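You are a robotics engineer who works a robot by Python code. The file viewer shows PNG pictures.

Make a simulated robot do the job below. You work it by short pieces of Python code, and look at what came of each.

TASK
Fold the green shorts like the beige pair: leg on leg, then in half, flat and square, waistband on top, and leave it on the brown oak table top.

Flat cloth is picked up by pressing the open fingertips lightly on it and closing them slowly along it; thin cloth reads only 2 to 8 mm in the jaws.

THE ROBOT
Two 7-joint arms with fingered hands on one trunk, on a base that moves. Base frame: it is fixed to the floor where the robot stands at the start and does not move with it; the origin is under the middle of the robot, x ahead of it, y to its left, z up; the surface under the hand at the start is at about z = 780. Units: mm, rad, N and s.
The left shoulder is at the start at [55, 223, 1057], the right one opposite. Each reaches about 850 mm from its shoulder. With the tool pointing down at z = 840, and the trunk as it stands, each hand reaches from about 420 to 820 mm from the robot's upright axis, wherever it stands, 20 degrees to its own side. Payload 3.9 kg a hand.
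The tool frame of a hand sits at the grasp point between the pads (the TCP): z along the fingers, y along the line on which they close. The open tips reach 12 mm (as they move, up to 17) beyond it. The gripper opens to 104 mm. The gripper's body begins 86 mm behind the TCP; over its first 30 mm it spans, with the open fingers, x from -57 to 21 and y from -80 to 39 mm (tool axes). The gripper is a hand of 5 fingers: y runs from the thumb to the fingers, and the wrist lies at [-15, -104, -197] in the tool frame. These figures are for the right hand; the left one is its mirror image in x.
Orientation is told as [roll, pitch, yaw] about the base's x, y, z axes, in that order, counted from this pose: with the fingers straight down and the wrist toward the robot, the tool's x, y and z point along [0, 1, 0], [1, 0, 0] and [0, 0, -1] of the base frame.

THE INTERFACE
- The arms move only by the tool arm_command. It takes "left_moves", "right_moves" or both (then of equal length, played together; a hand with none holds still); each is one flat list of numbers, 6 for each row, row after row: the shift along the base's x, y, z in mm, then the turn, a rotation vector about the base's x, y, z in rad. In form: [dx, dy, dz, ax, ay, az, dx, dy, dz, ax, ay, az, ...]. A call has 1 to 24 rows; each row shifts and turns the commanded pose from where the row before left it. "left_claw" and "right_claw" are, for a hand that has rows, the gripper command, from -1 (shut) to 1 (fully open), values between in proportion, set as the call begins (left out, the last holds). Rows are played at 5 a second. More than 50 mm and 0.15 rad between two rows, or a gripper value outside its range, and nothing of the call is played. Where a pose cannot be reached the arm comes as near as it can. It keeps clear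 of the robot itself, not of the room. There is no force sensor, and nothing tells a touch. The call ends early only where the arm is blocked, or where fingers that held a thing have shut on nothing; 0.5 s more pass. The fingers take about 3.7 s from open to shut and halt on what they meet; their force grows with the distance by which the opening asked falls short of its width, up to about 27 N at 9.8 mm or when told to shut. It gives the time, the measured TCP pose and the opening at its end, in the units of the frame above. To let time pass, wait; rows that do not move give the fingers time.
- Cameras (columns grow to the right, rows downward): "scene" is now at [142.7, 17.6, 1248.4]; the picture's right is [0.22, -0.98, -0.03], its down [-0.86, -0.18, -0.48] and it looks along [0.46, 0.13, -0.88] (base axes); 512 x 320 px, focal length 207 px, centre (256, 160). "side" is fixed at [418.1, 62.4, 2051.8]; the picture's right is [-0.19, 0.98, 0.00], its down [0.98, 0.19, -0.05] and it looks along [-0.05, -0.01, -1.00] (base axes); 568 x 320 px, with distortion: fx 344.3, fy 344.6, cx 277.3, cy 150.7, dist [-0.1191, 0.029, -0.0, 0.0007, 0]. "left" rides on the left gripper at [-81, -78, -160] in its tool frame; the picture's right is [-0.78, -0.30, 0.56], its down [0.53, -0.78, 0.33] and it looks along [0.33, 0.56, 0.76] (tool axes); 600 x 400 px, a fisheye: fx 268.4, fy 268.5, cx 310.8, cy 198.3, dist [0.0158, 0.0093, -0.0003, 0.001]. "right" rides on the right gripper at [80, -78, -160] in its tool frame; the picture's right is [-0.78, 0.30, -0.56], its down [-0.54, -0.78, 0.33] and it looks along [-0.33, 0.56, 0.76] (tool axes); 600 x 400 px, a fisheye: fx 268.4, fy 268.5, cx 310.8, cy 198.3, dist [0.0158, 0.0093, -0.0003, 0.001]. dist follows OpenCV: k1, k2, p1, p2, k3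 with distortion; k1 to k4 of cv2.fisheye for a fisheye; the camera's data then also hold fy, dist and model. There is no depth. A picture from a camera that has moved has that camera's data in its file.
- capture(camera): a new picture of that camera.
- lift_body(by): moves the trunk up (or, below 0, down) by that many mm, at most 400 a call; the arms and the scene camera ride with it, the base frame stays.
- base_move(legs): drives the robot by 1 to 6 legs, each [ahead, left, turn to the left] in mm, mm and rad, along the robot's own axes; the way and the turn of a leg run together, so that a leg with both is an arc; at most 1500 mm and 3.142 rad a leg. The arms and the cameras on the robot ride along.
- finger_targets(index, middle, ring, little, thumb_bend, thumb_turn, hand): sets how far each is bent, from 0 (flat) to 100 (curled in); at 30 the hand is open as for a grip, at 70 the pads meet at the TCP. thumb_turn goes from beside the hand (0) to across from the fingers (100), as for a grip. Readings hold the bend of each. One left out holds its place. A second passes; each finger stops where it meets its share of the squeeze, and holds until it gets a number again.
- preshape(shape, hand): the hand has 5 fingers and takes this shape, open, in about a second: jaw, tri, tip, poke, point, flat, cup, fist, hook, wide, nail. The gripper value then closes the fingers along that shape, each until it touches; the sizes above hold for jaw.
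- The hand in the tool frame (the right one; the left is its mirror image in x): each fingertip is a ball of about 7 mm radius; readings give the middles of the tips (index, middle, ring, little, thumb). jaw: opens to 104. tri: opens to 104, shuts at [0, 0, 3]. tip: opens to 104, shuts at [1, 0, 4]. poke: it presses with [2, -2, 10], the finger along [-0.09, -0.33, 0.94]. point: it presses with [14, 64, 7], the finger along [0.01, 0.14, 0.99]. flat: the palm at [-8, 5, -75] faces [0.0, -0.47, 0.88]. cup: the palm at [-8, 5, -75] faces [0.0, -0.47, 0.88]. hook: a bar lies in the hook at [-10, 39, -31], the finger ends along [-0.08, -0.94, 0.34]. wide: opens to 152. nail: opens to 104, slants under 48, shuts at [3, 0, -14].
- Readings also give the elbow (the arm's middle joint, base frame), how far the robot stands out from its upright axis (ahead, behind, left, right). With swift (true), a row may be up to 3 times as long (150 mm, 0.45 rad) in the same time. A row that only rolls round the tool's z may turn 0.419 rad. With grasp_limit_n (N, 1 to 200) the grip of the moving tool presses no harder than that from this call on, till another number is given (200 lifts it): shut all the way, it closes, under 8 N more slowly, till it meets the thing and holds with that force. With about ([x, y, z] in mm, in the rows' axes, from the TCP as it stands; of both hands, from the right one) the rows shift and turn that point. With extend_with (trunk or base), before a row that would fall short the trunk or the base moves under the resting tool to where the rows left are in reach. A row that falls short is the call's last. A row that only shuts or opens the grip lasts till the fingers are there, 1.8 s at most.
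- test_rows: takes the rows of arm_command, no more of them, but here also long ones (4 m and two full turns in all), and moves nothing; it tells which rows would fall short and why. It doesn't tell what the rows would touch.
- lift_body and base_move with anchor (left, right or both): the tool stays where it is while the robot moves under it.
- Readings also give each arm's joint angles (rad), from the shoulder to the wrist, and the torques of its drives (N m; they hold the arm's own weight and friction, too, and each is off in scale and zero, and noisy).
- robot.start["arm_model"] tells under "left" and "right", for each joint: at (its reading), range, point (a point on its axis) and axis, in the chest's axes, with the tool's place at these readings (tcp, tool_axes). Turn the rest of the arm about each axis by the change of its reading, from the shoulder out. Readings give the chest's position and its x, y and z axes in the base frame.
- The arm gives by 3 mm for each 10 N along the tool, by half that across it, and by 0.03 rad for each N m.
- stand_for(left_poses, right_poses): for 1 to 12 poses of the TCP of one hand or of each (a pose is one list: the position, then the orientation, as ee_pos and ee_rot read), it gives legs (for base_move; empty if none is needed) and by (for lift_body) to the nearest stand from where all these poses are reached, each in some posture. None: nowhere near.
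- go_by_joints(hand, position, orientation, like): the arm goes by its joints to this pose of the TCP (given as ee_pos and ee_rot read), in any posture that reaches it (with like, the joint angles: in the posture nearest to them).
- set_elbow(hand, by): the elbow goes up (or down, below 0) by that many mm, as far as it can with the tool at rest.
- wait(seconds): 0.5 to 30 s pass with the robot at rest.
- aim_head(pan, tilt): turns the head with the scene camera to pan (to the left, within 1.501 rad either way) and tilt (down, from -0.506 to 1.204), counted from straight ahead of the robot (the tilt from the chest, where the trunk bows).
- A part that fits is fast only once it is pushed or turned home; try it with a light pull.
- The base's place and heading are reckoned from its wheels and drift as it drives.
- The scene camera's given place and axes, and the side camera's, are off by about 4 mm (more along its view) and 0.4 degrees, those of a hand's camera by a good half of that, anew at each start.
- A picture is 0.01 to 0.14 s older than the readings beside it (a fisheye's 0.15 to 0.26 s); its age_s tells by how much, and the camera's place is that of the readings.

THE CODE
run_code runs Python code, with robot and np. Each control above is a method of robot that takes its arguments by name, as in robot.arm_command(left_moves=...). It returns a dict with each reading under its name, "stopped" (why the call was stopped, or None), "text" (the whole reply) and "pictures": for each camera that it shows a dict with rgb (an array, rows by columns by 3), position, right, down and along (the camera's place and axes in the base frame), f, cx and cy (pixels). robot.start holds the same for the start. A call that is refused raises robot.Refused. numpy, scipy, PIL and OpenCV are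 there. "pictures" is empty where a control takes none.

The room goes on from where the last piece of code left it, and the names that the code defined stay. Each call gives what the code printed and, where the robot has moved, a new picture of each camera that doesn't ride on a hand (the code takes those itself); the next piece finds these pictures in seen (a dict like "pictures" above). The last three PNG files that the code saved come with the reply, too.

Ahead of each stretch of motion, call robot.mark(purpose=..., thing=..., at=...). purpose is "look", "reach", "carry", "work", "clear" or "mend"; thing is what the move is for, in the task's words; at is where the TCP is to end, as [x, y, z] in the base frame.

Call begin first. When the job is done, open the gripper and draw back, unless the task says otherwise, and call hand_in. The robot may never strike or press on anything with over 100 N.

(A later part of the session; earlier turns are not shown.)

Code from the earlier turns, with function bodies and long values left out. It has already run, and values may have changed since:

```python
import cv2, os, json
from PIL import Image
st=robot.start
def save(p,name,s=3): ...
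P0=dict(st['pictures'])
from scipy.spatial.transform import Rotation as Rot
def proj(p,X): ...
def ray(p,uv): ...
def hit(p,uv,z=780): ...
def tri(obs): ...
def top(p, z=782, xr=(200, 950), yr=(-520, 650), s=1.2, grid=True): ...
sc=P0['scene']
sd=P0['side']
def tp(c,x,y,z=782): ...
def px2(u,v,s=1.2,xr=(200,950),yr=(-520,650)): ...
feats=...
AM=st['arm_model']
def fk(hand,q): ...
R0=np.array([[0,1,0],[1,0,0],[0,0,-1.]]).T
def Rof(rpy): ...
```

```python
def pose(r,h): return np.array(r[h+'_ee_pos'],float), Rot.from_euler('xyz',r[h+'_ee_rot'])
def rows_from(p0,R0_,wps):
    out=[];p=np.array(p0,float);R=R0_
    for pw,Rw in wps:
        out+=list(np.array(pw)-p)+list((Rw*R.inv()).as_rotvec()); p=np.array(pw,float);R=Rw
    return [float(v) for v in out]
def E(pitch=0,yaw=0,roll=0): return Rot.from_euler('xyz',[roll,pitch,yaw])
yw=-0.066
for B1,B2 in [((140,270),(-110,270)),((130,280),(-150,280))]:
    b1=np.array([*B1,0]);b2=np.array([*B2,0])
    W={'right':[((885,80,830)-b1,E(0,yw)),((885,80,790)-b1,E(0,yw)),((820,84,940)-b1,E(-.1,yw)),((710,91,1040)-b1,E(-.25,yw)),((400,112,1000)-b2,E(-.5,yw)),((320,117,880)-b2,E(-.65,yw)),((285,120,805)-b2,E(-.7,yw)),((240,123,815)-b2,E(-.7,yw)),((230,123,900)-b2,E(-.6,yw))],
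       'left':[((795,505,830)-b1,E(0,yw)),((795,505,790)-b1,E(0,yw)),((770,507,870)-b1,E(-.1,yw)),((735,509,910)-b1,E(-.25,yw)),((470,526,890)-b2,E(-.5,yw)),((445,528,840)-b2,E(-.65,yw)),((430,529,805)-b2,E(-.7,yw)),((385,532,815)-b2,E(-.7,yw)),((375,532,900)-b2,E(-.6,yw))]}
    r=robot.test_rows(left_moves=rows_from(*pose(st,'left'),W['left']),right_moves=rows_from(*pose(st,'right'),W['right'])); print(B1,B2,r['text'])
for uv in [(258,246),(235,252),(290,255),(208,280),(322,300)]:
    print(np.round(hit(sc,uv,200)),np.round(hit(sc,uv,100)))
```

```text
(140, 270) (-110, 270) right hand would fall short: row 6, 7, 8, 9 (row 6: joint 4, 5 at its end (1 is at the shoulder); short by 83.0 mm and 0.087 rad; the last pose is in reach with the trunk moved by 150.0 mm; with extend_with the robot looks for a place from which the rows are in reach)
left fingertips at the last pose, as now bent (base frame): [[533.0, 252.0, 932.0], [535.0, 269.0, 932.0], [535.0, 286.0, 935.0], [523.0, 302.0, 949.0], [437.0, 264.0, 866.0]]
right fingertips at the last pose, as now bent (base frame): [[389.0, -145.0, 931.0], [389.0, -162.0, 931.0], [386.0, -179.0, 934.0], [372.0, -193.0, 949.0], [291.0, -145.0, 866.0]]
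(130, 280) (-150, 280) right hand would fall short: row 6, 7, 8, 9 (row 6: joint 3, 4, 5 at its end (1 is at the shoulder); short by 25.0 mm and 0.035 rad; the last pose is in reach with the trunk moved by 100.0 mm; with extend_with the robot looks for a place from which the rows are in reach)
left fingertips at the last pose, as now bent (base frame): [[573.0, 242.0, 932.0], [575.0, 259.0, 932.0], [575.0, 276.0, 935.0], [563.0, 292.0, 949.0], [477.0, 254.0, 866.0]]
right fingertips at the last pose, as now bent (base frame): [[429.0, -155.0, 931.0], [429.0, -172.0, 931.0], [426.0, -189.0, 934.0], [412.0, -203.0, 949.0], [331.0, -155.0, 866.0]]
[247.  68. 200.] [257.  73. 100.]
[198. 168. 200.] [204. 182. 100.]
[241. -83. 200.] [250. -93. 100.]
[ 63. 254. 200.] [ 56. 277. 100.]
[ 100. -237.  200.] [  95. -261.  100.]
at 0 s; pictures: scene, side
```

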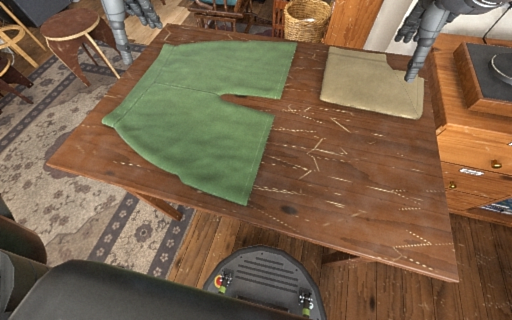

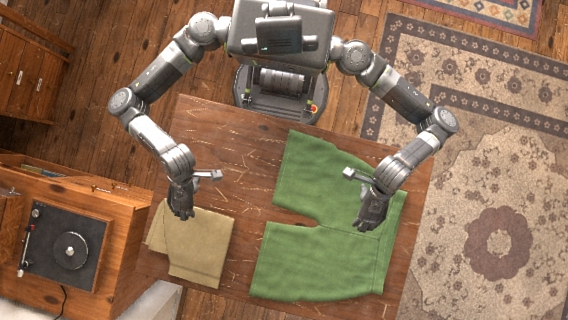

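```python
q=np.array(AM['right']['at']);
for q4 in [0.035,1.0,2.0,2.513]:
    q[3]=q4; t,R,pts=fk('right',q); print(q4,np.linalg.norm(pts[5]-pts[1]).round(),np.linalg.norm(pts[6]-pts[1]).round())
def short(t): return ' | '.join(l[:170] for l in t.split('\n') if 'fingertips' not in l)
for B1,B2,pe in [((130,290),(-200,290),-.7),((130,290),(-230,290),-.7),((130,290),(-200,290),-.5),((130,290),(-180,350),-.6),((130,290),(-160,400),-.6),((130,290),(-200,350),-.7)]:
    b1=np.array([*B1,0]);b2=np.array([*B2,0])
    W={'right':[((885,80,830)-b1,E(0,yw)),((885,80,790)-b1,E(0,yw)),((820,84,940)-b1,E(-.1,yw)),((710,91,1030)-b1,E(-.25,yw)),((590,99,1060)-b1,E(-.35,yw)),((590,99,1060)-b2,E(-.35,yw)),((400,112,990)-b2,E(-.5,yw)),((320,117,880)-b2,E(pe,yw)),((285,120,805)-b2,E(pe,yw)),((240,123,815)-b2,E(pe,yw)),((230,123,900)-b2,E(pe,yw))],
       'left':[((795,505,830)-b1,E(0,yw)),((795,505,790)-b1,E(0,yw)),((770,507,870)-b1,E(-.1,yw)),((700,509,925)-b1,E(-.25,yw)),((610,517,950)-b1,E(-.35,yw)),((610,517,950)-b2,E(-.35,yw)),((490,526,905)-b2,E(-.5,yw)),((445,528,840)-b2,E(pe,yw)),((430,529,805)-b2,E(pe,yw)),((385,532,815)-b2,E(pe,yw)),((375,532,900)-b2,E(pe,yw))]}
    r=robot.test_rows(left_moves=rows_from(*pose(st,'left'),W['left']),right_moves=rows_from(*pose(st,'right'),W['right'])); print(B1,B2,pe,short(r['text']))
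```

```text
0.035 631.0 623.0
1.0 572.0 579.0
2.0 375.0 396.0
2.513 234.0 263.0
(130, 290) (-200, 290) -0.7 right hand would fall short: row 8, 9, 10, 11 (row 8: joint 3, 5 at its end (1 is at the shoulder); short by 46.0 mm and 0.07 rad; the last pose is in reach with the trun
(130, 290) (-230, 290) -0.7 right hand would fall short: row 8, 9, 10, 11 (row 8: joint 3, 5 at its end (1 is at the shoulder); short by 43.0 mm and 0.07 rad; the last pose is in reach with the trun
(130, 290) (-200, 290) -0.5 right hand would fall short: row 9, 10, 11 (row 9: joint 3, 5 at its end (1 is at the shoulder); short by 53.0 mm and 0.017 rad; the last pose is in reach with the trunk 
(130, 290) (-180, 350) -0.6 right hand would fall short: row 8, 9, 10, 11 (row 8: joint 5 at its end (1 is at the shoulder); short by 50.0 mm and 0.035 rad; the last pose is in reach with the trunk 
(130, 290) (-160, 400) -0.6 right hand would fall short: row 8, 9, 10, 11 (row 8: joint 5 at its end (1 is at the shoulder); short by 44.0 mm and 0.035 rad; the last pose is in reach with the trunk 
(130, 290) (-200, 350) -0.7 right hand would fall short: row 8, 9, 10, 11 (row 8: joint 5 at its end (1 is at the shoulder); short by 68.0 mm and 0.105 rad; the last pose is in reach with the trunk
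at 0 s; pictures: scene, side
```

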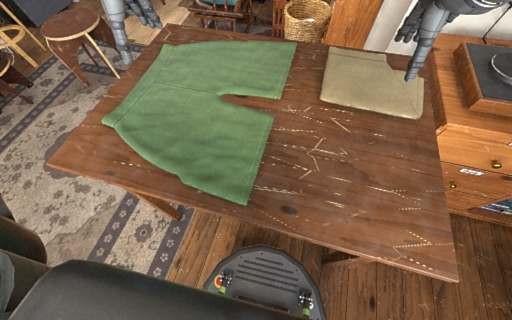

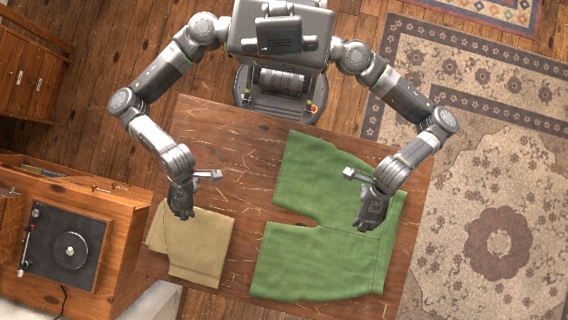

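```python
from scipy.optimize import least_squares
Cp=np.array(st['chest position'])-np.array([1.6,-2.3,0]); CA=np.array(st['chest axes']).T
def fkb(hand,q):
    t,R,pts=fk(hand,q); return Cp+CA@t, CA@R, Cp+pts@CA.T
def ik(hand,p,Rw,q0,elz=None,w=0.5):
    lo,hi=np.array(AM[hand]['range']).T; Rt=Rw.as_matrix()@R0
    def f(q):
        t,R,pts=fkb(hand,q)
        e=list(t-p)+list(300*Rot.from_matrix(R@Rt.T).as_rotvec())+list(w*(q-q0))
        if elz is not None: e.append(0.05*(pts[3][2]-elz))
        return np.array(e)
    s=least_squares(f,np.clip(q0,lo+1e-3,hi-1e-3),bounds=(lo,hi)); return s.x,np.linalg.norm(s.fun[:6]),fkb(hand,s.x)[2][3]
np.set_printoptions(precision=2,suppress=True,linewidth=160)
for hand,pts in [('right',[((755,-210,790),0),((580,-200,1030),-.25),((460,-191,1060),-.35),((790,-191,1060),-.35),((600,-178,990),-.5),((485,-170,805),-.6),((430,-170,830),-.6)]),('left',[((665,215,790),0),((480,227,950),-.35),((810,227,950),-.35),((630,239,805),-.6),((580,239,830),-.6)])]:
    for elz in [1040,950,880]:
        q=np.array(AM[hand]['at']); print(hand,elz)
        for p,pe in pts:
            q,e,el=ik(hand,np.array(p,float),E(pe,yw),q,elz); print('  ',p,pe,q,round(e,1),el.round())
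```

```text
right 1040
   (755, -210, 790) 0 [ 1.68  0.35 -1.77  0.76 -1.82  0.83 -2.5 ] 0.0 [ 367. -315. 1038.]
   (580, -200, 1030) -0.25 [ 1.62  0.76 -0.96  1.9  -2.29  1.65 -2.2 ] 0.0 [ 303. -433. 1041.]
   (460, -191, 1060) -0.35 [ 1.6   0.8  -0.76  2.33 -2.22  1.96 -2.01] 0.0 [ 291. -446. 1040.]
   (790, -191, 1060) -0.35 [ 1.63  0.15 -0.47  0.85 -2.85  1.26 -2.83] 0.0 [ 379. -260. 1042.]
   (600, -178, 990) -0.5 [ 1.63  0.82 -1.26  2.03 -2.61  1.41 -1.92] 0.0 [ 290. -448. 1039.]
   (485, -170, 805) -0.6 [ 2.12  0.35 -2.57  2.34 -2.86  1.61 -0.64] 33.4 [ 347. -324. 1161.]
   (430, -170, 830) -0.6 [ 2.13  0.34 -2.57  2.51 -2.86  1.78 -0.58] 27.0 [ 348. -318. 1164.]
right 950
   (755, -210, 790) 0 [ 1.35  0.25 -0.74  0.76 -2.59  1.13 -2.76] 0.0 [ 357. -288.  951.]
   (580, -200, 1030) -0.25 [ 1.3   0.45 -0.46  1.9  -2.65  1.92 -2.54] 0.0 [ 333. -355.  950.]
   (460, -191, 1060) -0.35 [ 1.54  0.76 -0.69  2.33 -2.26  2.01 -2.05] 0.4 [ 298. -437. 1027.]
   (790, -191, 1060) -0.35 [ 1.62  0.14 -0.45  0.85 -2.86  1.26 -2.84] 0.4 [ 379. -258. 1041.]
   (600, -178, 990) -0.5 [ 1.26  0.66 -0.79  2.03 -2.76  1.56 -2.22] 0.0 [ 300. -409.  950.]
   (485, -170, 805) -0.6 [ 2.12  0.35 -2.57  2.34 -2.86  1.61 -0.64] 33.4 [ 348. -324. 1160.]
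   (430, -170, 830) -0.6 [ 2.13  0.33 -2.57  2.51 -2.86  1.79 -0.58] 27.0 [ 348. -318. 1164.]
right 880
   (755, -210, 790) 0 [ 1.28  0.14 -0.4   0.76 -2.86  1.19 -2.9 ] 0.2 [ 354. -259.  932.]
   (580, -200, 1030) -0.25 [ 1.23  0.27 -0.27  1.9  -2.86  2.   -2.75] 0.1 [ 341. -302.  922.]
   (460, -191, 1060) -0.35 [ 1.54  0.76 -0.69  2.33 -2.26  2.01 -2.05] 0.8 [ 298. -437. 1026.]
   (790, -191, 1060) -0.35 [ 1.62  0.14 -0.45  0.86 -2.86  1.27 -2.84] 0.7 [ 379. -259. 1040.]
   (600, -178, 990) -0.5 [ 1.14  0.53 -0.6   2.03 -2.86  1.62 -2.39] 0.1 [ 302. -377.  910.]
   (485, -170, 805) -0.6 [ 2.12  0.35 -2.57  2.34 -2.86  1.61 -0.64] 33.4 [ 348. -324. 1160.]
   (430, -170, 830) -0.6 [ 2.13  0.33 -2.57  2.51 -2.86  1.79 -0.58] 27.0 [ 349. -318. 1164.]
left 1040
   (665, 215, 790) 0 [ 1.67  0.67 -1.7   1.37  1.09 -0.91  0.84] 0.0 [ 322.  414. 1039.]
   (480, 227, 950) -0.35 [ 1.56  1.19 -1.2   2.4   0.78 -1.33  1.17] 0.0 [ 191.  523. 1041.]
   (810, 227, 950) -0.35 [ 1.65  0.41 -1.16  0.82  0.92 -0.84  0.39] 0.0 [ 361.  339. 1040.]
   (630, 239, 805) -0.6 [ 1.68  0.94 -1.99  1.86 -0.11 -0.83  1.87] 0.0 [ 261.  479. 1039.]
   (580, 239, 830) -0.6 [ 1.67  1.07 -1.93  2.08 -0.08 -0.93  1.76] 0.0 [ 227.  504. 1040.]
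left 950
   (665, 215, 790) 0 [ 1.3   0.62 -1.07  1.37  0.82 -1.18  0.62] 0.0 [310. 401. 950.]
   (480, 227, 950) -0.35 [ 1.04  0.99 -0.58  2.4   0.72 -1.55  0.93] 0.0 [209. 494. 950.]
   (810, 227, 950) -0.35 [ 1.41  0.07 -0.05  0.82  0.15 -1.07 -0.08] 0.1 [370. 247. 973.]
   (630, 239, 805) -0.6 [ 1.14  0.96 -1.28  1.86 -0.03 -0.81  1.4 ] 0.0 [225. 483. 948.]
   (580, 239, 830) -0.6 [ 1.03  1.06 -1.16  2.08  0.   -0.92  1.35] 0.0 [194. 502. 950.]
left 880
   (665, 215, 790) 0 [ 1.06  0.42 -0.57  1.37  0.53 -1.37  0.36] 0.0 [301. 349. 881.]
   (480, 227, 950) -0.35 [ 0.85  0.74 -0.3   2.4   0.61 -1.74  0.69] 0.0 [226. 441. 880.]
   (810, 227, 950) -0.35 [ 1.41  0.05  0.    0.82  0.12 -1.08 -0.11] 0.4 [370. 241. 972.]
   (630, 239, 805) -0.6 [ 0.62 -0.4   0.52  1.86  0.18 -1.05 -0.76] 0.1 [205. 106. 792.]
   (580, 239, 830) -0.6 [ 0.53 -0.4   0.46  2.08  0.18 -1.18 -0.68] 0.1 [180. 105. 779.]
at 0 s; pictures: none, as the robot has not moved
```

```python
def chain(hand,q,wps,elz=1040,n=4):
    t,R,_=fkb(hand,q); p0=t; Rp=Rot.from_matrix(R@R0.T); out=[]
    for p,Rw in wps:
        p=np.array(p,float); d=(Rw*Rp.inv()).as_rotvec(); em=0
        for k in range(1,n+1):
            q,e,el=ik(hand,p0+(p-p0)*k/n,Rot.from_rotvec(d*k/n)*Rp,q,elz); em=max(em,e)
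        out.append((q.copy(),em,el)); p0=p;Rp=Rw
    return out
qR=np.array(AM['right']['at'])
for (x,y) in [(440,-170),(490,-170),(490,-250),(490,-90)]:
  for yaw in [-0.066,0.3,0.6]:
    s=''
    for pe in [-.2,-.35,-.5,-.65]:
        o=chain('right',qR,[((x,y,805),E(pe,yaw))],n=3)[-1]; s+=f' | p{pe}: e{o[1]:.0f} q4 {o[0][3]:.2f} q5 {o[0][4]:.2f} el{o[2][2]:.0f}'
    print(x,y,yaw,s)
qF=qR.copy(); qF[4]+=np.pi; qF[5]*=-1; qF[6]+=np.pi
print('flipped')
for o in chain('right',qF,[((755,-210,790),E(0,yw)),((480,-191,1060),E(-.35,yw)),((790,-191,1060),E(-.35,yw)),((485,-170,805),E(-.6,yw)),((430,-170,830),E(-.6,yw))]): print(o[0],round(o[1],1),o[2].round())
```

```text
440 -170 -0.066  | p-0.2: e0 q4 2.42 q5 -2.70 el1040 | p-0.35: e3 q4 2.47 q5 -2.86 el1129 | p-0.5: e22 q4 2.47 q5 -2.86 el1161 | p-0.65: e39 q4 2.46 q5 -2.86 el1140
440 -170 0.3  | p-0.2: e0 q4 2.40 q5 -2.67 el1040 | p-0.35: e2 q4 2.44 q5 -2.86 el949 | p-0.5: e3 q4 2.46 q5 -2.86 el784 | p-0.65: e1 q4 2.44 q5 -2.86 el759
440 -170 0.6  | p-0.2: e0 q4 2.31 q5 -2.41 el1040 | p-0.35: e0 q4 2.34 q5 -2.77 el1039 | p-0.5: e1 q4 2.35 q5 -2.86 el968 | p-0.65: e1 q4 2.32 q5 -2.86 el906
490 -170 -0.066  | p-0.2: e0 q4 2.25 q5 -2.64 el1040 | p-0.35: e1 q4 2.31 q5 -2.86 el1064 | p-0.5: e19 q4 2.32 q5 -2.86 el1168 | p-0.65: e40 q4 2.32 q5 -2.86 el1156
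490 -170 0.3  | p-0.2: e0 q4 2.22 q5 -2.58 el1040 | p-0.35: e0 q4 2.28 q5 -2.86 el1019 | p-0.5: e3 q4 2.30 q5 -2.86 el823 | p-0.65: e2 q4 2.30 q5 -2.86 el762
490 -170 0.6  | p-0.2: e0 q4 2.13 q5 -2.29 el1040 | p-0.35: e0 q4 2.17 q5 -2.64 el1039 | p-0.5: e0 q4 2.19 q5 -2.86 el990 | p-0.65: e1 q4 2.18 q5 -2.86 el919
490 -250 -0.066  | p-0.2: e0 q4 2.26 q5 -2.64 el1040 | p-0.35: e7 q4 2.31 q5 -2.86 el1000 | p-0.5: e32 q4 2.33 q5 -2.86 el743 | p-0.65: e37 q4 2.32 q5 -2.86 el745
490 -250 0.3  | p-0.2: e0 q4 2.18 q5 -2.44 el1040 | p-0.35: e0 q4 2.23 q5 -2.79 el1039 | p-0.5: e1 q4 2.25 q5 -2.86 el944 | p-0.65: e1 q4 2.24 q5 -2.86 el866
490 -250 0.6  | p-0.2: e0 q4 2.06 q5 -1.96 el1040 | p-0.35: e0 q4 2.09 q5 -2.15 el1040 | p-0.5: e0 q4 2.09 q5 -2.84 el1038 | p-0.65: e0 q4 2.07 q5 -2.86 el979
490 -90 -0.066  | p-0.2: e0 q4 2.17 q5 -2.60 el1040 | p-0.35: e0 q4 2.23 q5 -2.80 el1040 | p-0.5: e0 q4 2.25 q5 -2.86 el1105 | p-0.65: e1 q4 2.24 q5 -2.86 el1141
490 -90 0.3  | p-0.2: e0 q4 2.19 q5 -2.61 el1040 | p-0.35: e3 q4 2.25 q5 -2.86 el1010 | p-0.5: e30 q4 2.27 q5 -2.86 el745 | p-0.65: e36 q4 2.27 q5 -2.86 el745
490 -90 0.6  | p-0.2: e0 q4 2.13 q5 -2.46 el1040 | p-0.35: e0 q4 2.19 q5 -2.80 el1039 | p-0.5: e1 q4 2.21 q5 -2.86 el925 | p-0.65: e1 q4 2.21 q5 -2.86 el839
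flipped
[ 1.69  0.35 -1.78  0.76  1.33 -0.83  0.64] 0.0 [ 367. -315. 1039.]
[ 1.6   0.8  -0.8   2.27  0.89 -1.91  1.1 ] 0.0 [ 292. -446. 1040.]
[ 1.63  0.14 -0.46  0.85  0.28 -1.26  0.3 ] 0.0 [ 379. -258. 1042.]
[ 1.7   0.8  -2.18  2.35 -0.13 -1.57  2.01] 0.0 [ 292. -445. 1040.]
[ 1.7   0.8  -2.2   2.51 -0.14 -1.75  2.  ] 11.7 [ 293. -444. 1039.]
at 0 s; pictures: none, as the robot has not moved
```

```python
robot.mark(purpose="reach",thing="green shorts",at=[885,80,830])
r=robot.base_move(legs=[[128,267,0]]); print(r['text']); last=r
```

```text
t: 2.5
left_ee_pos: [612.6, 585.1, 1018.6]
left_ee_rot: [-0.004, 0.004, -0.003]
left_gripper_width: 103.7
left_shape: jaw
left_bend: [30.0, 30.0, 30.0, 30.0, 30.0, 97.0]
left_fingertips: [[-5.9, 58.1, 3.2], [11.5, 58.3, 4.3], [27.9, 60.1, 0.0], [42.6, 56.6, -18.7], [0.6, -58.7, 1.9]]
left_joint angles: [1.525, 1.136, -0.752, 1.979, 1.281, -1.712, 0.682]
left_joint torques: [11.74, 2.1, 6.79, 0.64, -0.39, 0.63, 0.01]
left_elbow: [333.0, 774.0, 1041.0]
right_ee_pos: [677.2, 85.1, 999.3]
right_ee_rot: [-0.002, 0.004, -0.005]
right_gripper_width: 103.7
right_shape: jaw
right_bend: [30.0, 30.0, 30.0, 30.0, 30.0, 97.0]
right_fingertips: [[6.3, 57.6, 3.4], [-10.5, 58.7, 4.0], [-27.4, 59.3, 0.0], [-43.1, 57.6, -19.1], [0.3, -58.6, 1.8]]
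right_joint angles: [1.625, 0.679, -0.963, 1.829, -2.101, 1.772, -2.224]
right_joint torques: [16.06, 0.2, 6.24, -0.19, -0.73, -0.36, 0.11]
right_elbow: [444.0, -157.0, 1041.0]
trunk travel left (down, up): [-181.0, 211.0]
robot x, y, heading: [124.6, 264.5, -0.006]
stands out: [630.0, 420.0, 590.0, 490.0]
chest position: [143.8, 262.0, 1062.9]
chest axes: [[0.9871, -0.004, -0.1603], [0.0038, 1.0, -0.0013], [0.1603, 0.0007, 0.9871]]
head pan, tilt: [0.223, 0.915]
at 2 s; pictures: scene, side
```

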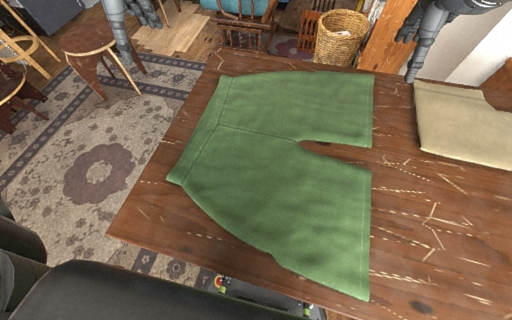

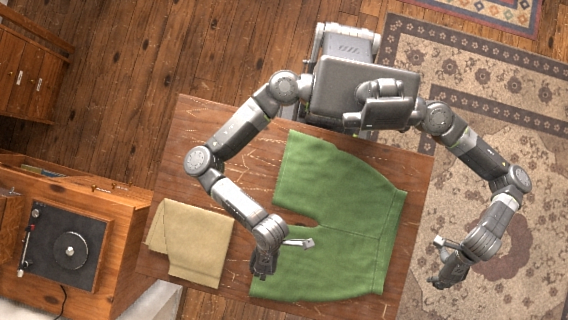

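```python
def cap(*cs): return {c:robot.capture(camera=c)['pictures'][c] for c in cs}
P1=cap('left','right','scene','side')
Image.fromarray(np.hstack([top(P1[c],z=780,xr=(520,960),yr=(-130,270),s=1.6) for c in ['right','scene','side']])).save('a.png')
Image.fromarray(np.hstack([top(P1[c],z=780,xr=(380,900),yr=(300,660),s=1.6) for c in ['left','scene','side']])).save('b.png')
Image.fromarray(np.hstack([P1['left']['rgb'],P1['right']['rgb']])).resize((1920,640),Image.LANCZOS).save('c.png')
```

```text
at 2 s; pictures: a.png, b.png, c.png
```

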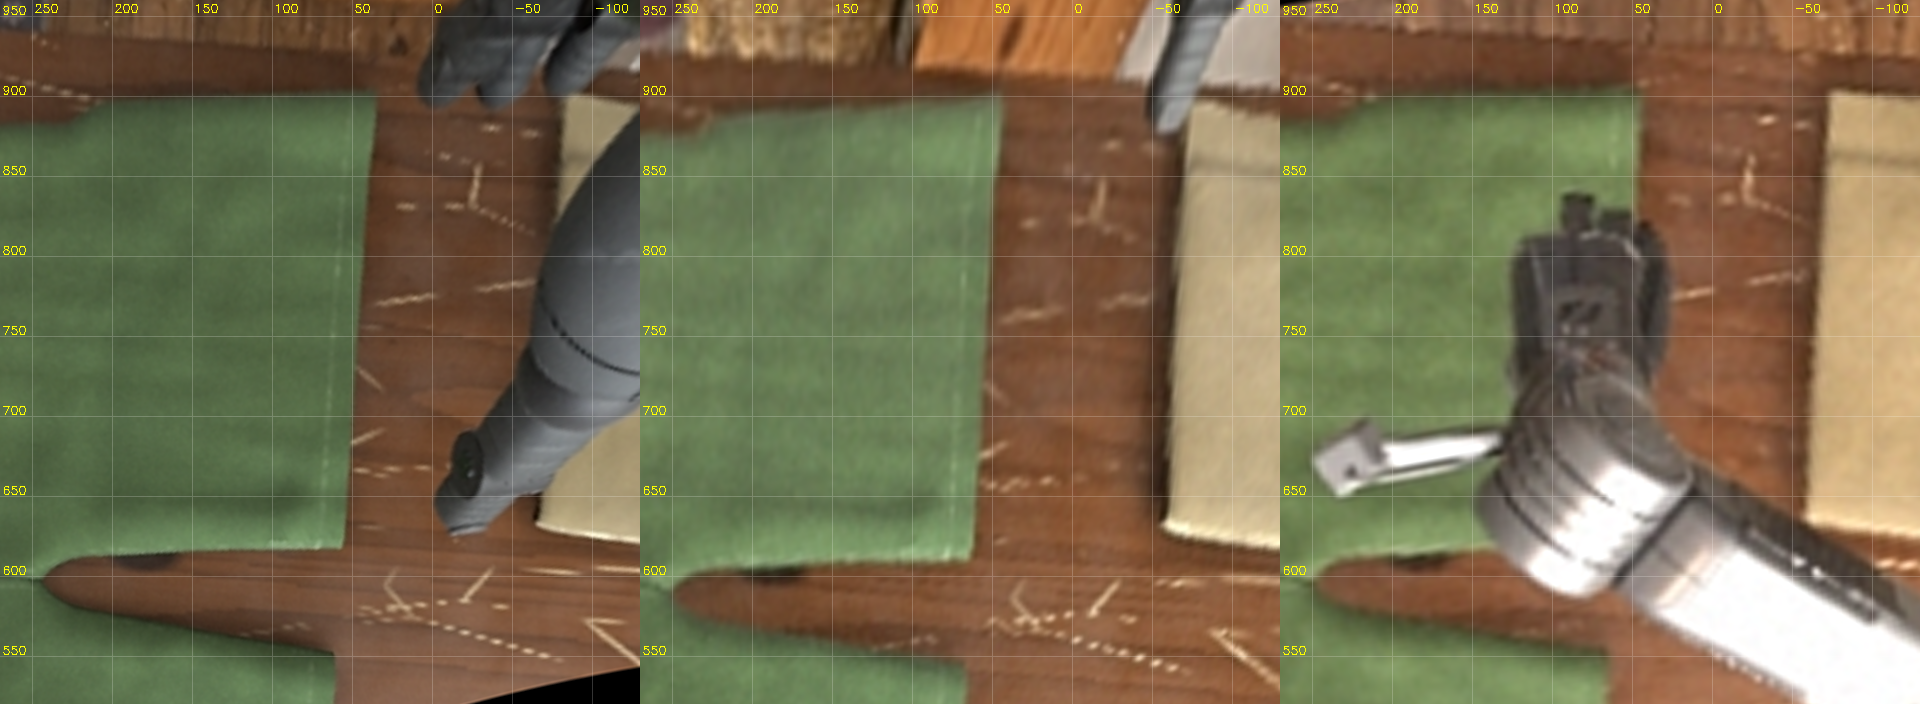

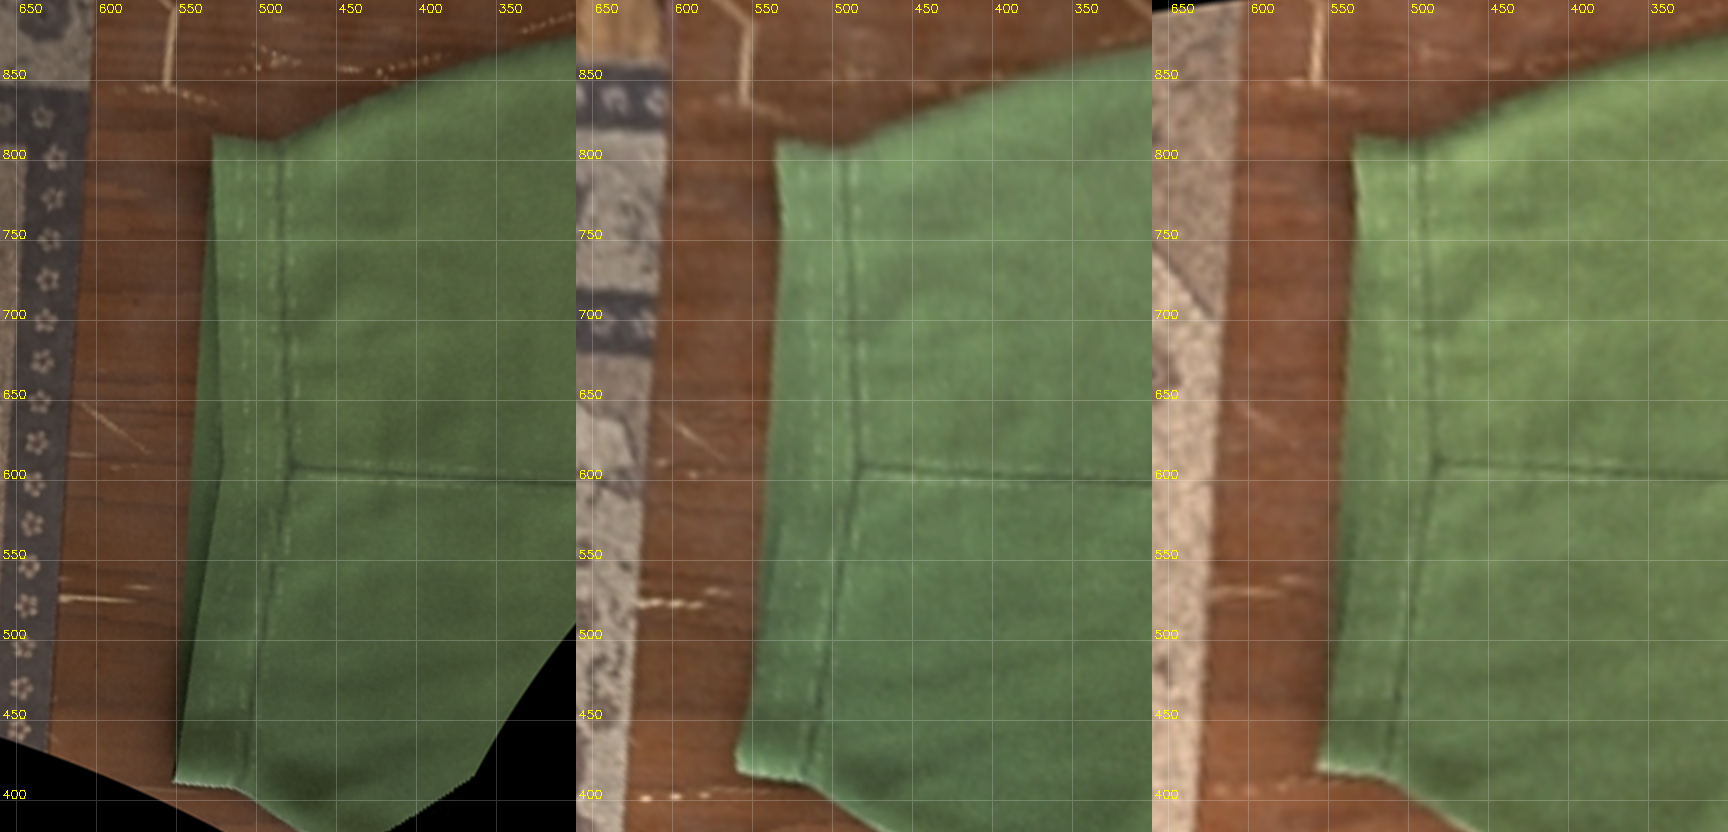

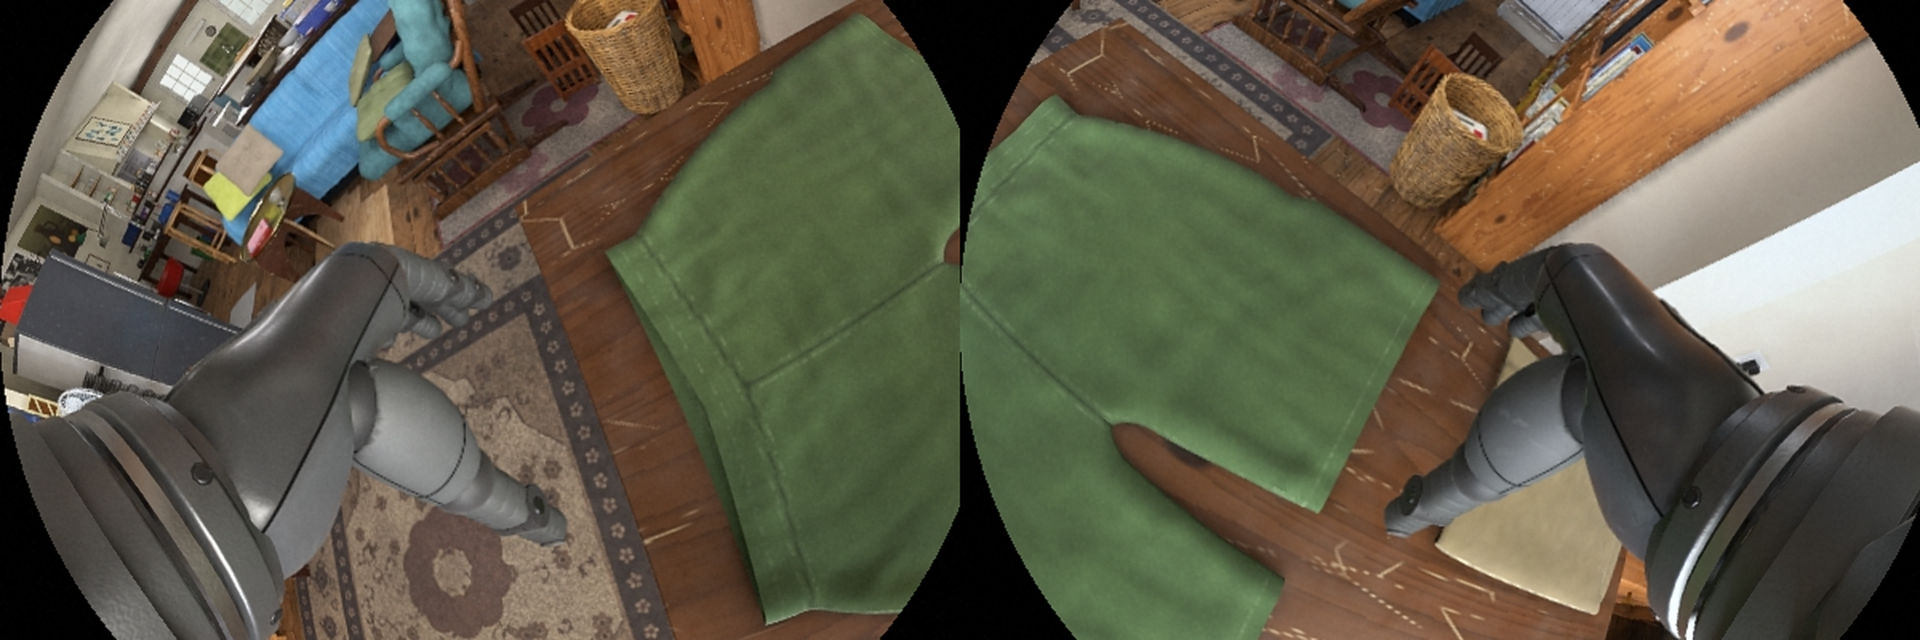

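```python
cmd={h:pose(last,h) for h in ['left','right']}
def claw(w): return float(np.clip(2*w/104-1,-1,1))
def interp(p0,Rp,wps,n,ease=True):
    # smooth path through waypoints, n rows
    from scipy.interpolate import PchipInterpolator
    P=np.array([p0]+[w[0] for w in wps],float); RV=np.array([np.zeros(3)]+[(w[1]*Rp.inv()).as_rotvec() for w in wps])
    d=np.r_[0,np.cumsum(np.linalg.norm(np.diff(P,axis=0),axis=1)+150*np.linalg.norm(np.diff(RV,axis=0),axis=1)+1e-6)]; d/=d[-1]
    u=np.arange(1,n+1)/n
    if ease: u=0.5*u+0.5*(3*u**2-2*u**3)
    fp=PchipInterpolator(d,P); fr=PchipInterpolator(d,RV)
    return [(fp(x),Rot.from_rotvec(fr(x))*Rp) for x in u]
def brief(r):
    print('t',r['t'],'stopped',r['stopped'],'base',r['robot x, y, heading'])
    for h in ['left','right']:
        print(h,r[h+'_ee_pos'],r[h+'_ee_rot'],'w',r[h+'_gripper_width'],'cmd',cmd[h][0].round(1),'\n   q',r[h+'_joint angles'],'tq',r[h+'_joint torques'],'\n   tips',r[h+'_fingertips'],r[h+'_bend'])
def play(paths,test=False,**kw):
    global last
    a={h+'_moves':rows_from(*cmd[h],paths[h]) for h in paths}
    if test: return short(robot.test_rows(**a)['text'])
    r=robot.arm_command(**a,**kw); last=r
    for h in paths: cmd[h]=(np.array(paths[h][-1][0],float),paths[h][-1][1])
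    if r['stopped'] or 'short' in r['text']: print('!!',r['text'])
    return r
def go(n,left=None,right=None,test=False,ease=True,**kw):
    paths={}
    if left is not None: paths['left']=interp(*cmd['left'],left,n,ease)
    if right is not None: paths['right']=interp(*cmd['right'],right,n,ease)
    return play(paths,test,**kw)
L=[((740,530,940),E(0,-.04)),((792,503,835),E(0,-.05))]; Rr=[((820,78,930),E(0,-.07)),((879,70,835),E(0,-.1))]
print(go(9,L,Rr,test=True))
robot.mark(purpose="reach",thing="green shorts",at=[879,70,835])
r=go(9,L,Rr,left_claw=claw(54),right_claw=claw(54)); brief(r)
P2=cap('left','right')
Image.fromarray(np.hstack([P2['left']['rgb'],P2['right']['rgb']])).resize((1920,640),Image.LANCZOS).save('c.png')
```

```text
every row is in reach
t 5.4 stopped None base [124.7, 264.5, -0.006]
left [790.6, 501.5, 836.6] [0.0, 0.002, -0.052] w 53.3 cmd [792. 503. 835.] 
   q [1.335, 0.677, -0.993, 1.419, 0.871, -1.276, 0.564] tq [18.75, 2.04, 6.57, 3.32, -0.45, 0.61, -0.01] 
   tips [[-4.9, 34.1, 3.2], [10.9, 33.3, 4.0], [26.8, 34.9, 0.1], [42.2, 37.4, -12.9], [0.3, -34.4, 2.6]] [49.0, 49.0, 49.0, 49.0, 50.0, 100.0]
right [878.4, 69.2, 836.2] [0.004, 0.002, -0.098] w 52.9 cmd [879.  70. 835.] 
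   q [1.529, 0.323, -1.143, 0.845, -2.304, 1.155, -2.541] tq [20.84, -0.1, 4.81, 2.11, -0.5, -0.53, 0.07] 
   tips [[5.8, 34.0, 4.0], [-10.9, 33.9, 3.9], [-27.5, 35.6, -0.2], [-42.9, 37.2, -13.0], [0.0, -35.0, 3.7]] [49.0, 49.0, 49.0, 49.0, 50.0, 100.0]
at 5 s; pictures: scene, side, c.png
```

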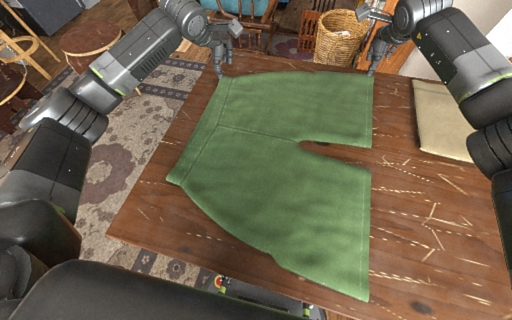

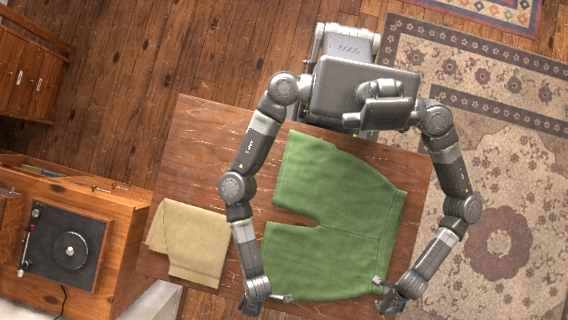

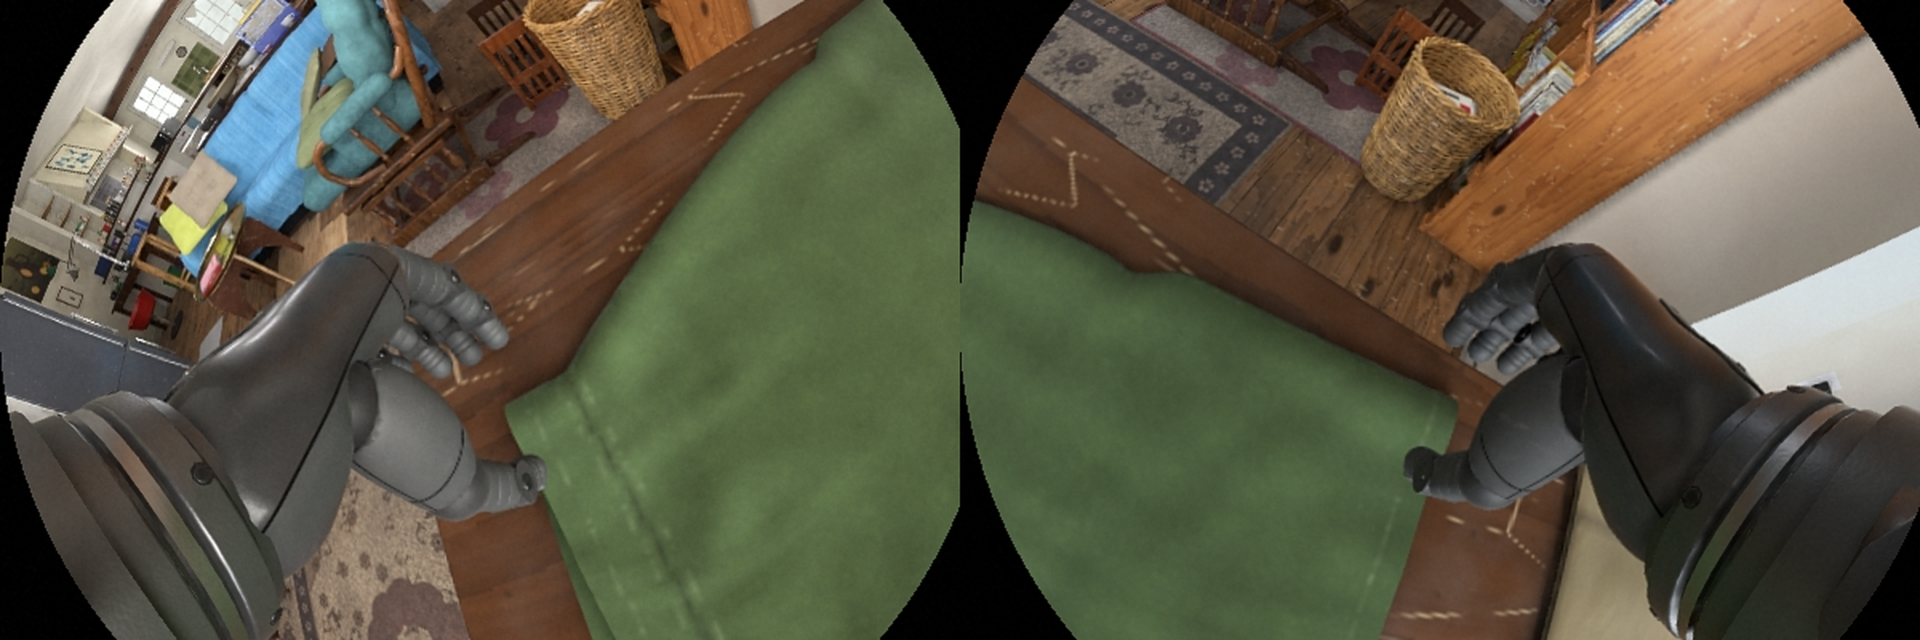

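```python
def shift_between(pa,pb,z,xr,yr,s=2):
    A=[cv2.cvtColor(top(p,z,xr,yr,s,False),cv2.COLOR_RGB2GRAY).astype(np.float32) for p in (pa,pb)]
    A=[cv2.GaussianBlur(a,(0,0),2)-cv2.GaussianBlur(a,(0,0),10) for a in A]
    m=16; res=cv2.matchTemplate(A[0],A[1][m:-m,m:-m],cv2.TM_CCOEFF_NORMED); _,v,_,loc=cv2.minMaxLoc(res)
    return v,np.array([-(loc[1]-m)/s,-(loc[0]-m)/s])
def zfit(pa,pb,xr,yr,z=780):
    v,d=shift_between(pa,pb,z,xr,yr); c=np.array([np.mean(xr),np.mean(yr),z])
    X,res=tri([(pa,proj(pa,c+np.r_[d,0])),(pb,proj(pb,c))]); return round(v,2),d,X.round(1),res
for n,pa,pb,xr,yr in [('L2R2',P2['left'],P2['right'],(885,935),(260,350)),('L1L2',P1['left'],P2['left'],(830,900),(380,520)),('R1R2',P1['right'],P2['right'],(740,800),(-50,35)),('R1L2',P1['right'],P2['left'],(885,935),(260,350)),('L1R1',P1['left'],P1['right'],(885,935),(260,350)),('L0R0',P0['left'],P0['right'],(530,620),(-60,50)),('R0R1',P0['right'],P1['right'],(530,620),(-60,50)),('L1R2',P1['left'],P2['right'],(885,935),(260,350))]:
    print(n,*zfit(pa,pb,xr,yr))
print('hem corner',tri([(P1['right'],np.array([1438-960,287])/1.6),(P2['right'],np.array([1458-960,400])/1.6)]))
print('waist corner',tri([(P1['left'],np.array([607,252])/1.6),(P2['left'],np.array([505,405])/1.6)]))
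print('waist seam',tri([(P1['left'],np.array([640,235])/1.6),(P2['left'],np.array([568,372])/1.6)]))
Image.fromarray(np.hstack([top(P2['left'],779,(700,900),(400,600),4),top(P2['right'],779,(760,960),(-20,180),4)])).save('a.png')
```

```text
L2R2 0.97 [-0.5  6. ] [912.8 308.6 775.5] [array([0.5, 0.3]), array([ 0.2, -0.8])]
L1L2 0.87 [-1.5  2. ] [871.  450.9 771.3] [array([-0.1, -0.1]), array([0.2, 0.2])]
R1R2 0.44 [-1.5  0. ] [769.6  -8.7 778.1] [array([ 0.2, -0. ]), array([-0.3,  0.1])]
R1L2 0.96 [-1.5 -4. ] [913.  302.8 775.7] [array([ 0.2, -0.4]), array([0.5, 0.5])]
L1R1 0.95 [-0.5  7.5] [917.5 308.3 771.2] [array([0.1, 0.1]), array([ 0.1, -0.1])]
L0R0 0.97 [-4.   4.5] [575.   -4.  774.3] [array([-0.7, -0.7]), array([-0.4,  1. ])]
R0R1 0.98 [ 3.  -2.5] [576.6  -6.5 778.9] [array([-1.1,  0.7]), array([ 1. , -0.8])]
L1R2 0.87 [-3.5  8. ] [913.1 309.7 773.1] [array([-0.1, -0. ]), array([-0. ,  0.2])]
hem corner (array([906.22,  27.94, 767.76]), [array([ 1.3, -0.2]), array([-2.3,  0.6])])
waist corner (array([807.65, 524.97, 789.19]), [array([-0.8, -0.5]), array([1.5, 1. ])])
waist seam (array([806.77, 484.37, 781.57]), [array([-0.9, -0.4]), array([1.7, 0.9])])
at 5 s; pictures: a.png
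```

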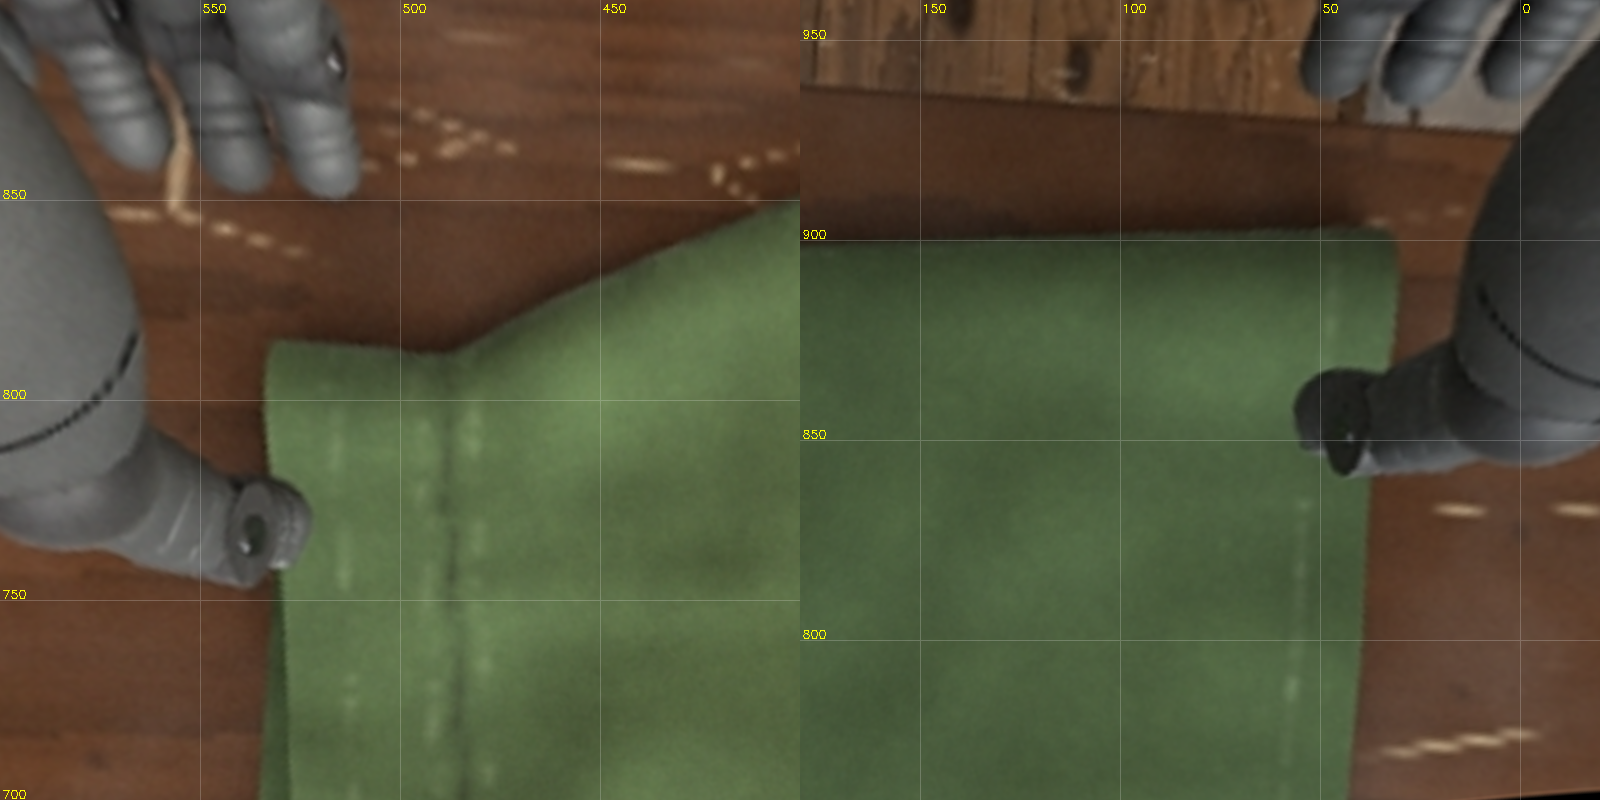

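```python
robot.mark(purpose="reach",thing="green shorts",at=[882,67,786])
r=go(6,[((791,504,789),E(0,-.05))],[((882,67,789),E(0,-.1))]); brief(r)
r=go(2,[((791,504,786),E(0,-.05))],[((882,67,786),E(0,-.1))]); brief(r)
def hands(name='c.png'):
    P=cap('left','right')
    Image.fromarray(np.hstack([P['left']['rgb'][100:400,150:450],P['right']['rgb'][100:400,170:470]])).resize((1800,900),Image.LANCZOS).save(name); return P
P3=hands()
```

```text
t 7.0 stopped None base [124.7, 264.5, -0.006]
left [790.1, 502.7, 793.2] [0.0, 0.002, -0.052] w 53.3 cmd [791. 504. 789.] 
   q [1.26, 0.672, -1.004, 1.396, 0.827, -1.194, 0.571] tq [15.91, 2.0, 5.19, 2.06, -0.25, 0.29, -0.19] 
   tips [[-4.9, 34.1, 3.2], [10.9, 33.3, 4.0], [26.8, 34.9, 0.1], [42.2, 37.4, -12.9], [0.3, -34.4, 2.6]] [49.0, 49.0, 49.0, 49.0, 50.0, 100.0]
right [880.6, 65.8, 792.3] [0.004, 0.003, -0.098] w 53.1 cmd [882.  67. 789.] 
   q [1.461, 0.298, -1.126, 0.78, -2.34, 1.075, -2.56] tq [18.19, -0.93, 3.76, 1.54, -0.28, -0.45, 0.0] 
   tips [[5.8, 34.0, 4.0], [-10.9, 33.9, 3.9], [-27.5, 35.6, -0.2], [-42.9, 37.2, -13.0], [-1.1, -34.7, 2.8]] [49.0, 49.0, 49.0, 49.0, 50.0, 100.0]
t 8.0 stopped None base [124.7, 264.5, -0.006]
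left [790.0, 502.9, 793.2] [0.0, 0.003, -0.052] w 54.2 cmd [791. 504. 786.] 
   q [1.262, 0.668, -1.004, 1.388, 0.829, -1.194, 0.565] tq [12.55, 2.45, 3.75, 2.24, -0.22, -0.01, -0.06] 
   tips [[-4.9, 34.1, 3.2], [10.9, 33.3, 4.0], [26.8, 34.9, 0.1], [42.2, 37.4, -12.9], [0.3, -34.4, 2.6]] [49.0, 49.0, 49.0, 49.0, 49.0, 100.0]
right [881.4, 65.4, 792.5] [0.005, 0.007, -0.098] w 54.6 cmd [882.  67. 786.] 
   q [1.464, 0.29, -1.124, 0.759, -2.335, 1.07, -2.573] tq [14.83, -1.42, 2.58, 0.96, -0.02, -0.03, -0.01] 
   tips [[5.8, 34.0, 4.0], [-10.9, 33.9, 3.9], [-27.5, 35.6, -0.2], [-42.9, 37.2, -13.0], [0.0, -35.7, 3.0]] [49.0, 49.0, 49.0, 49.0, 48.0, 100.0]
at 8 s; pictures: scene, side, c.png
```

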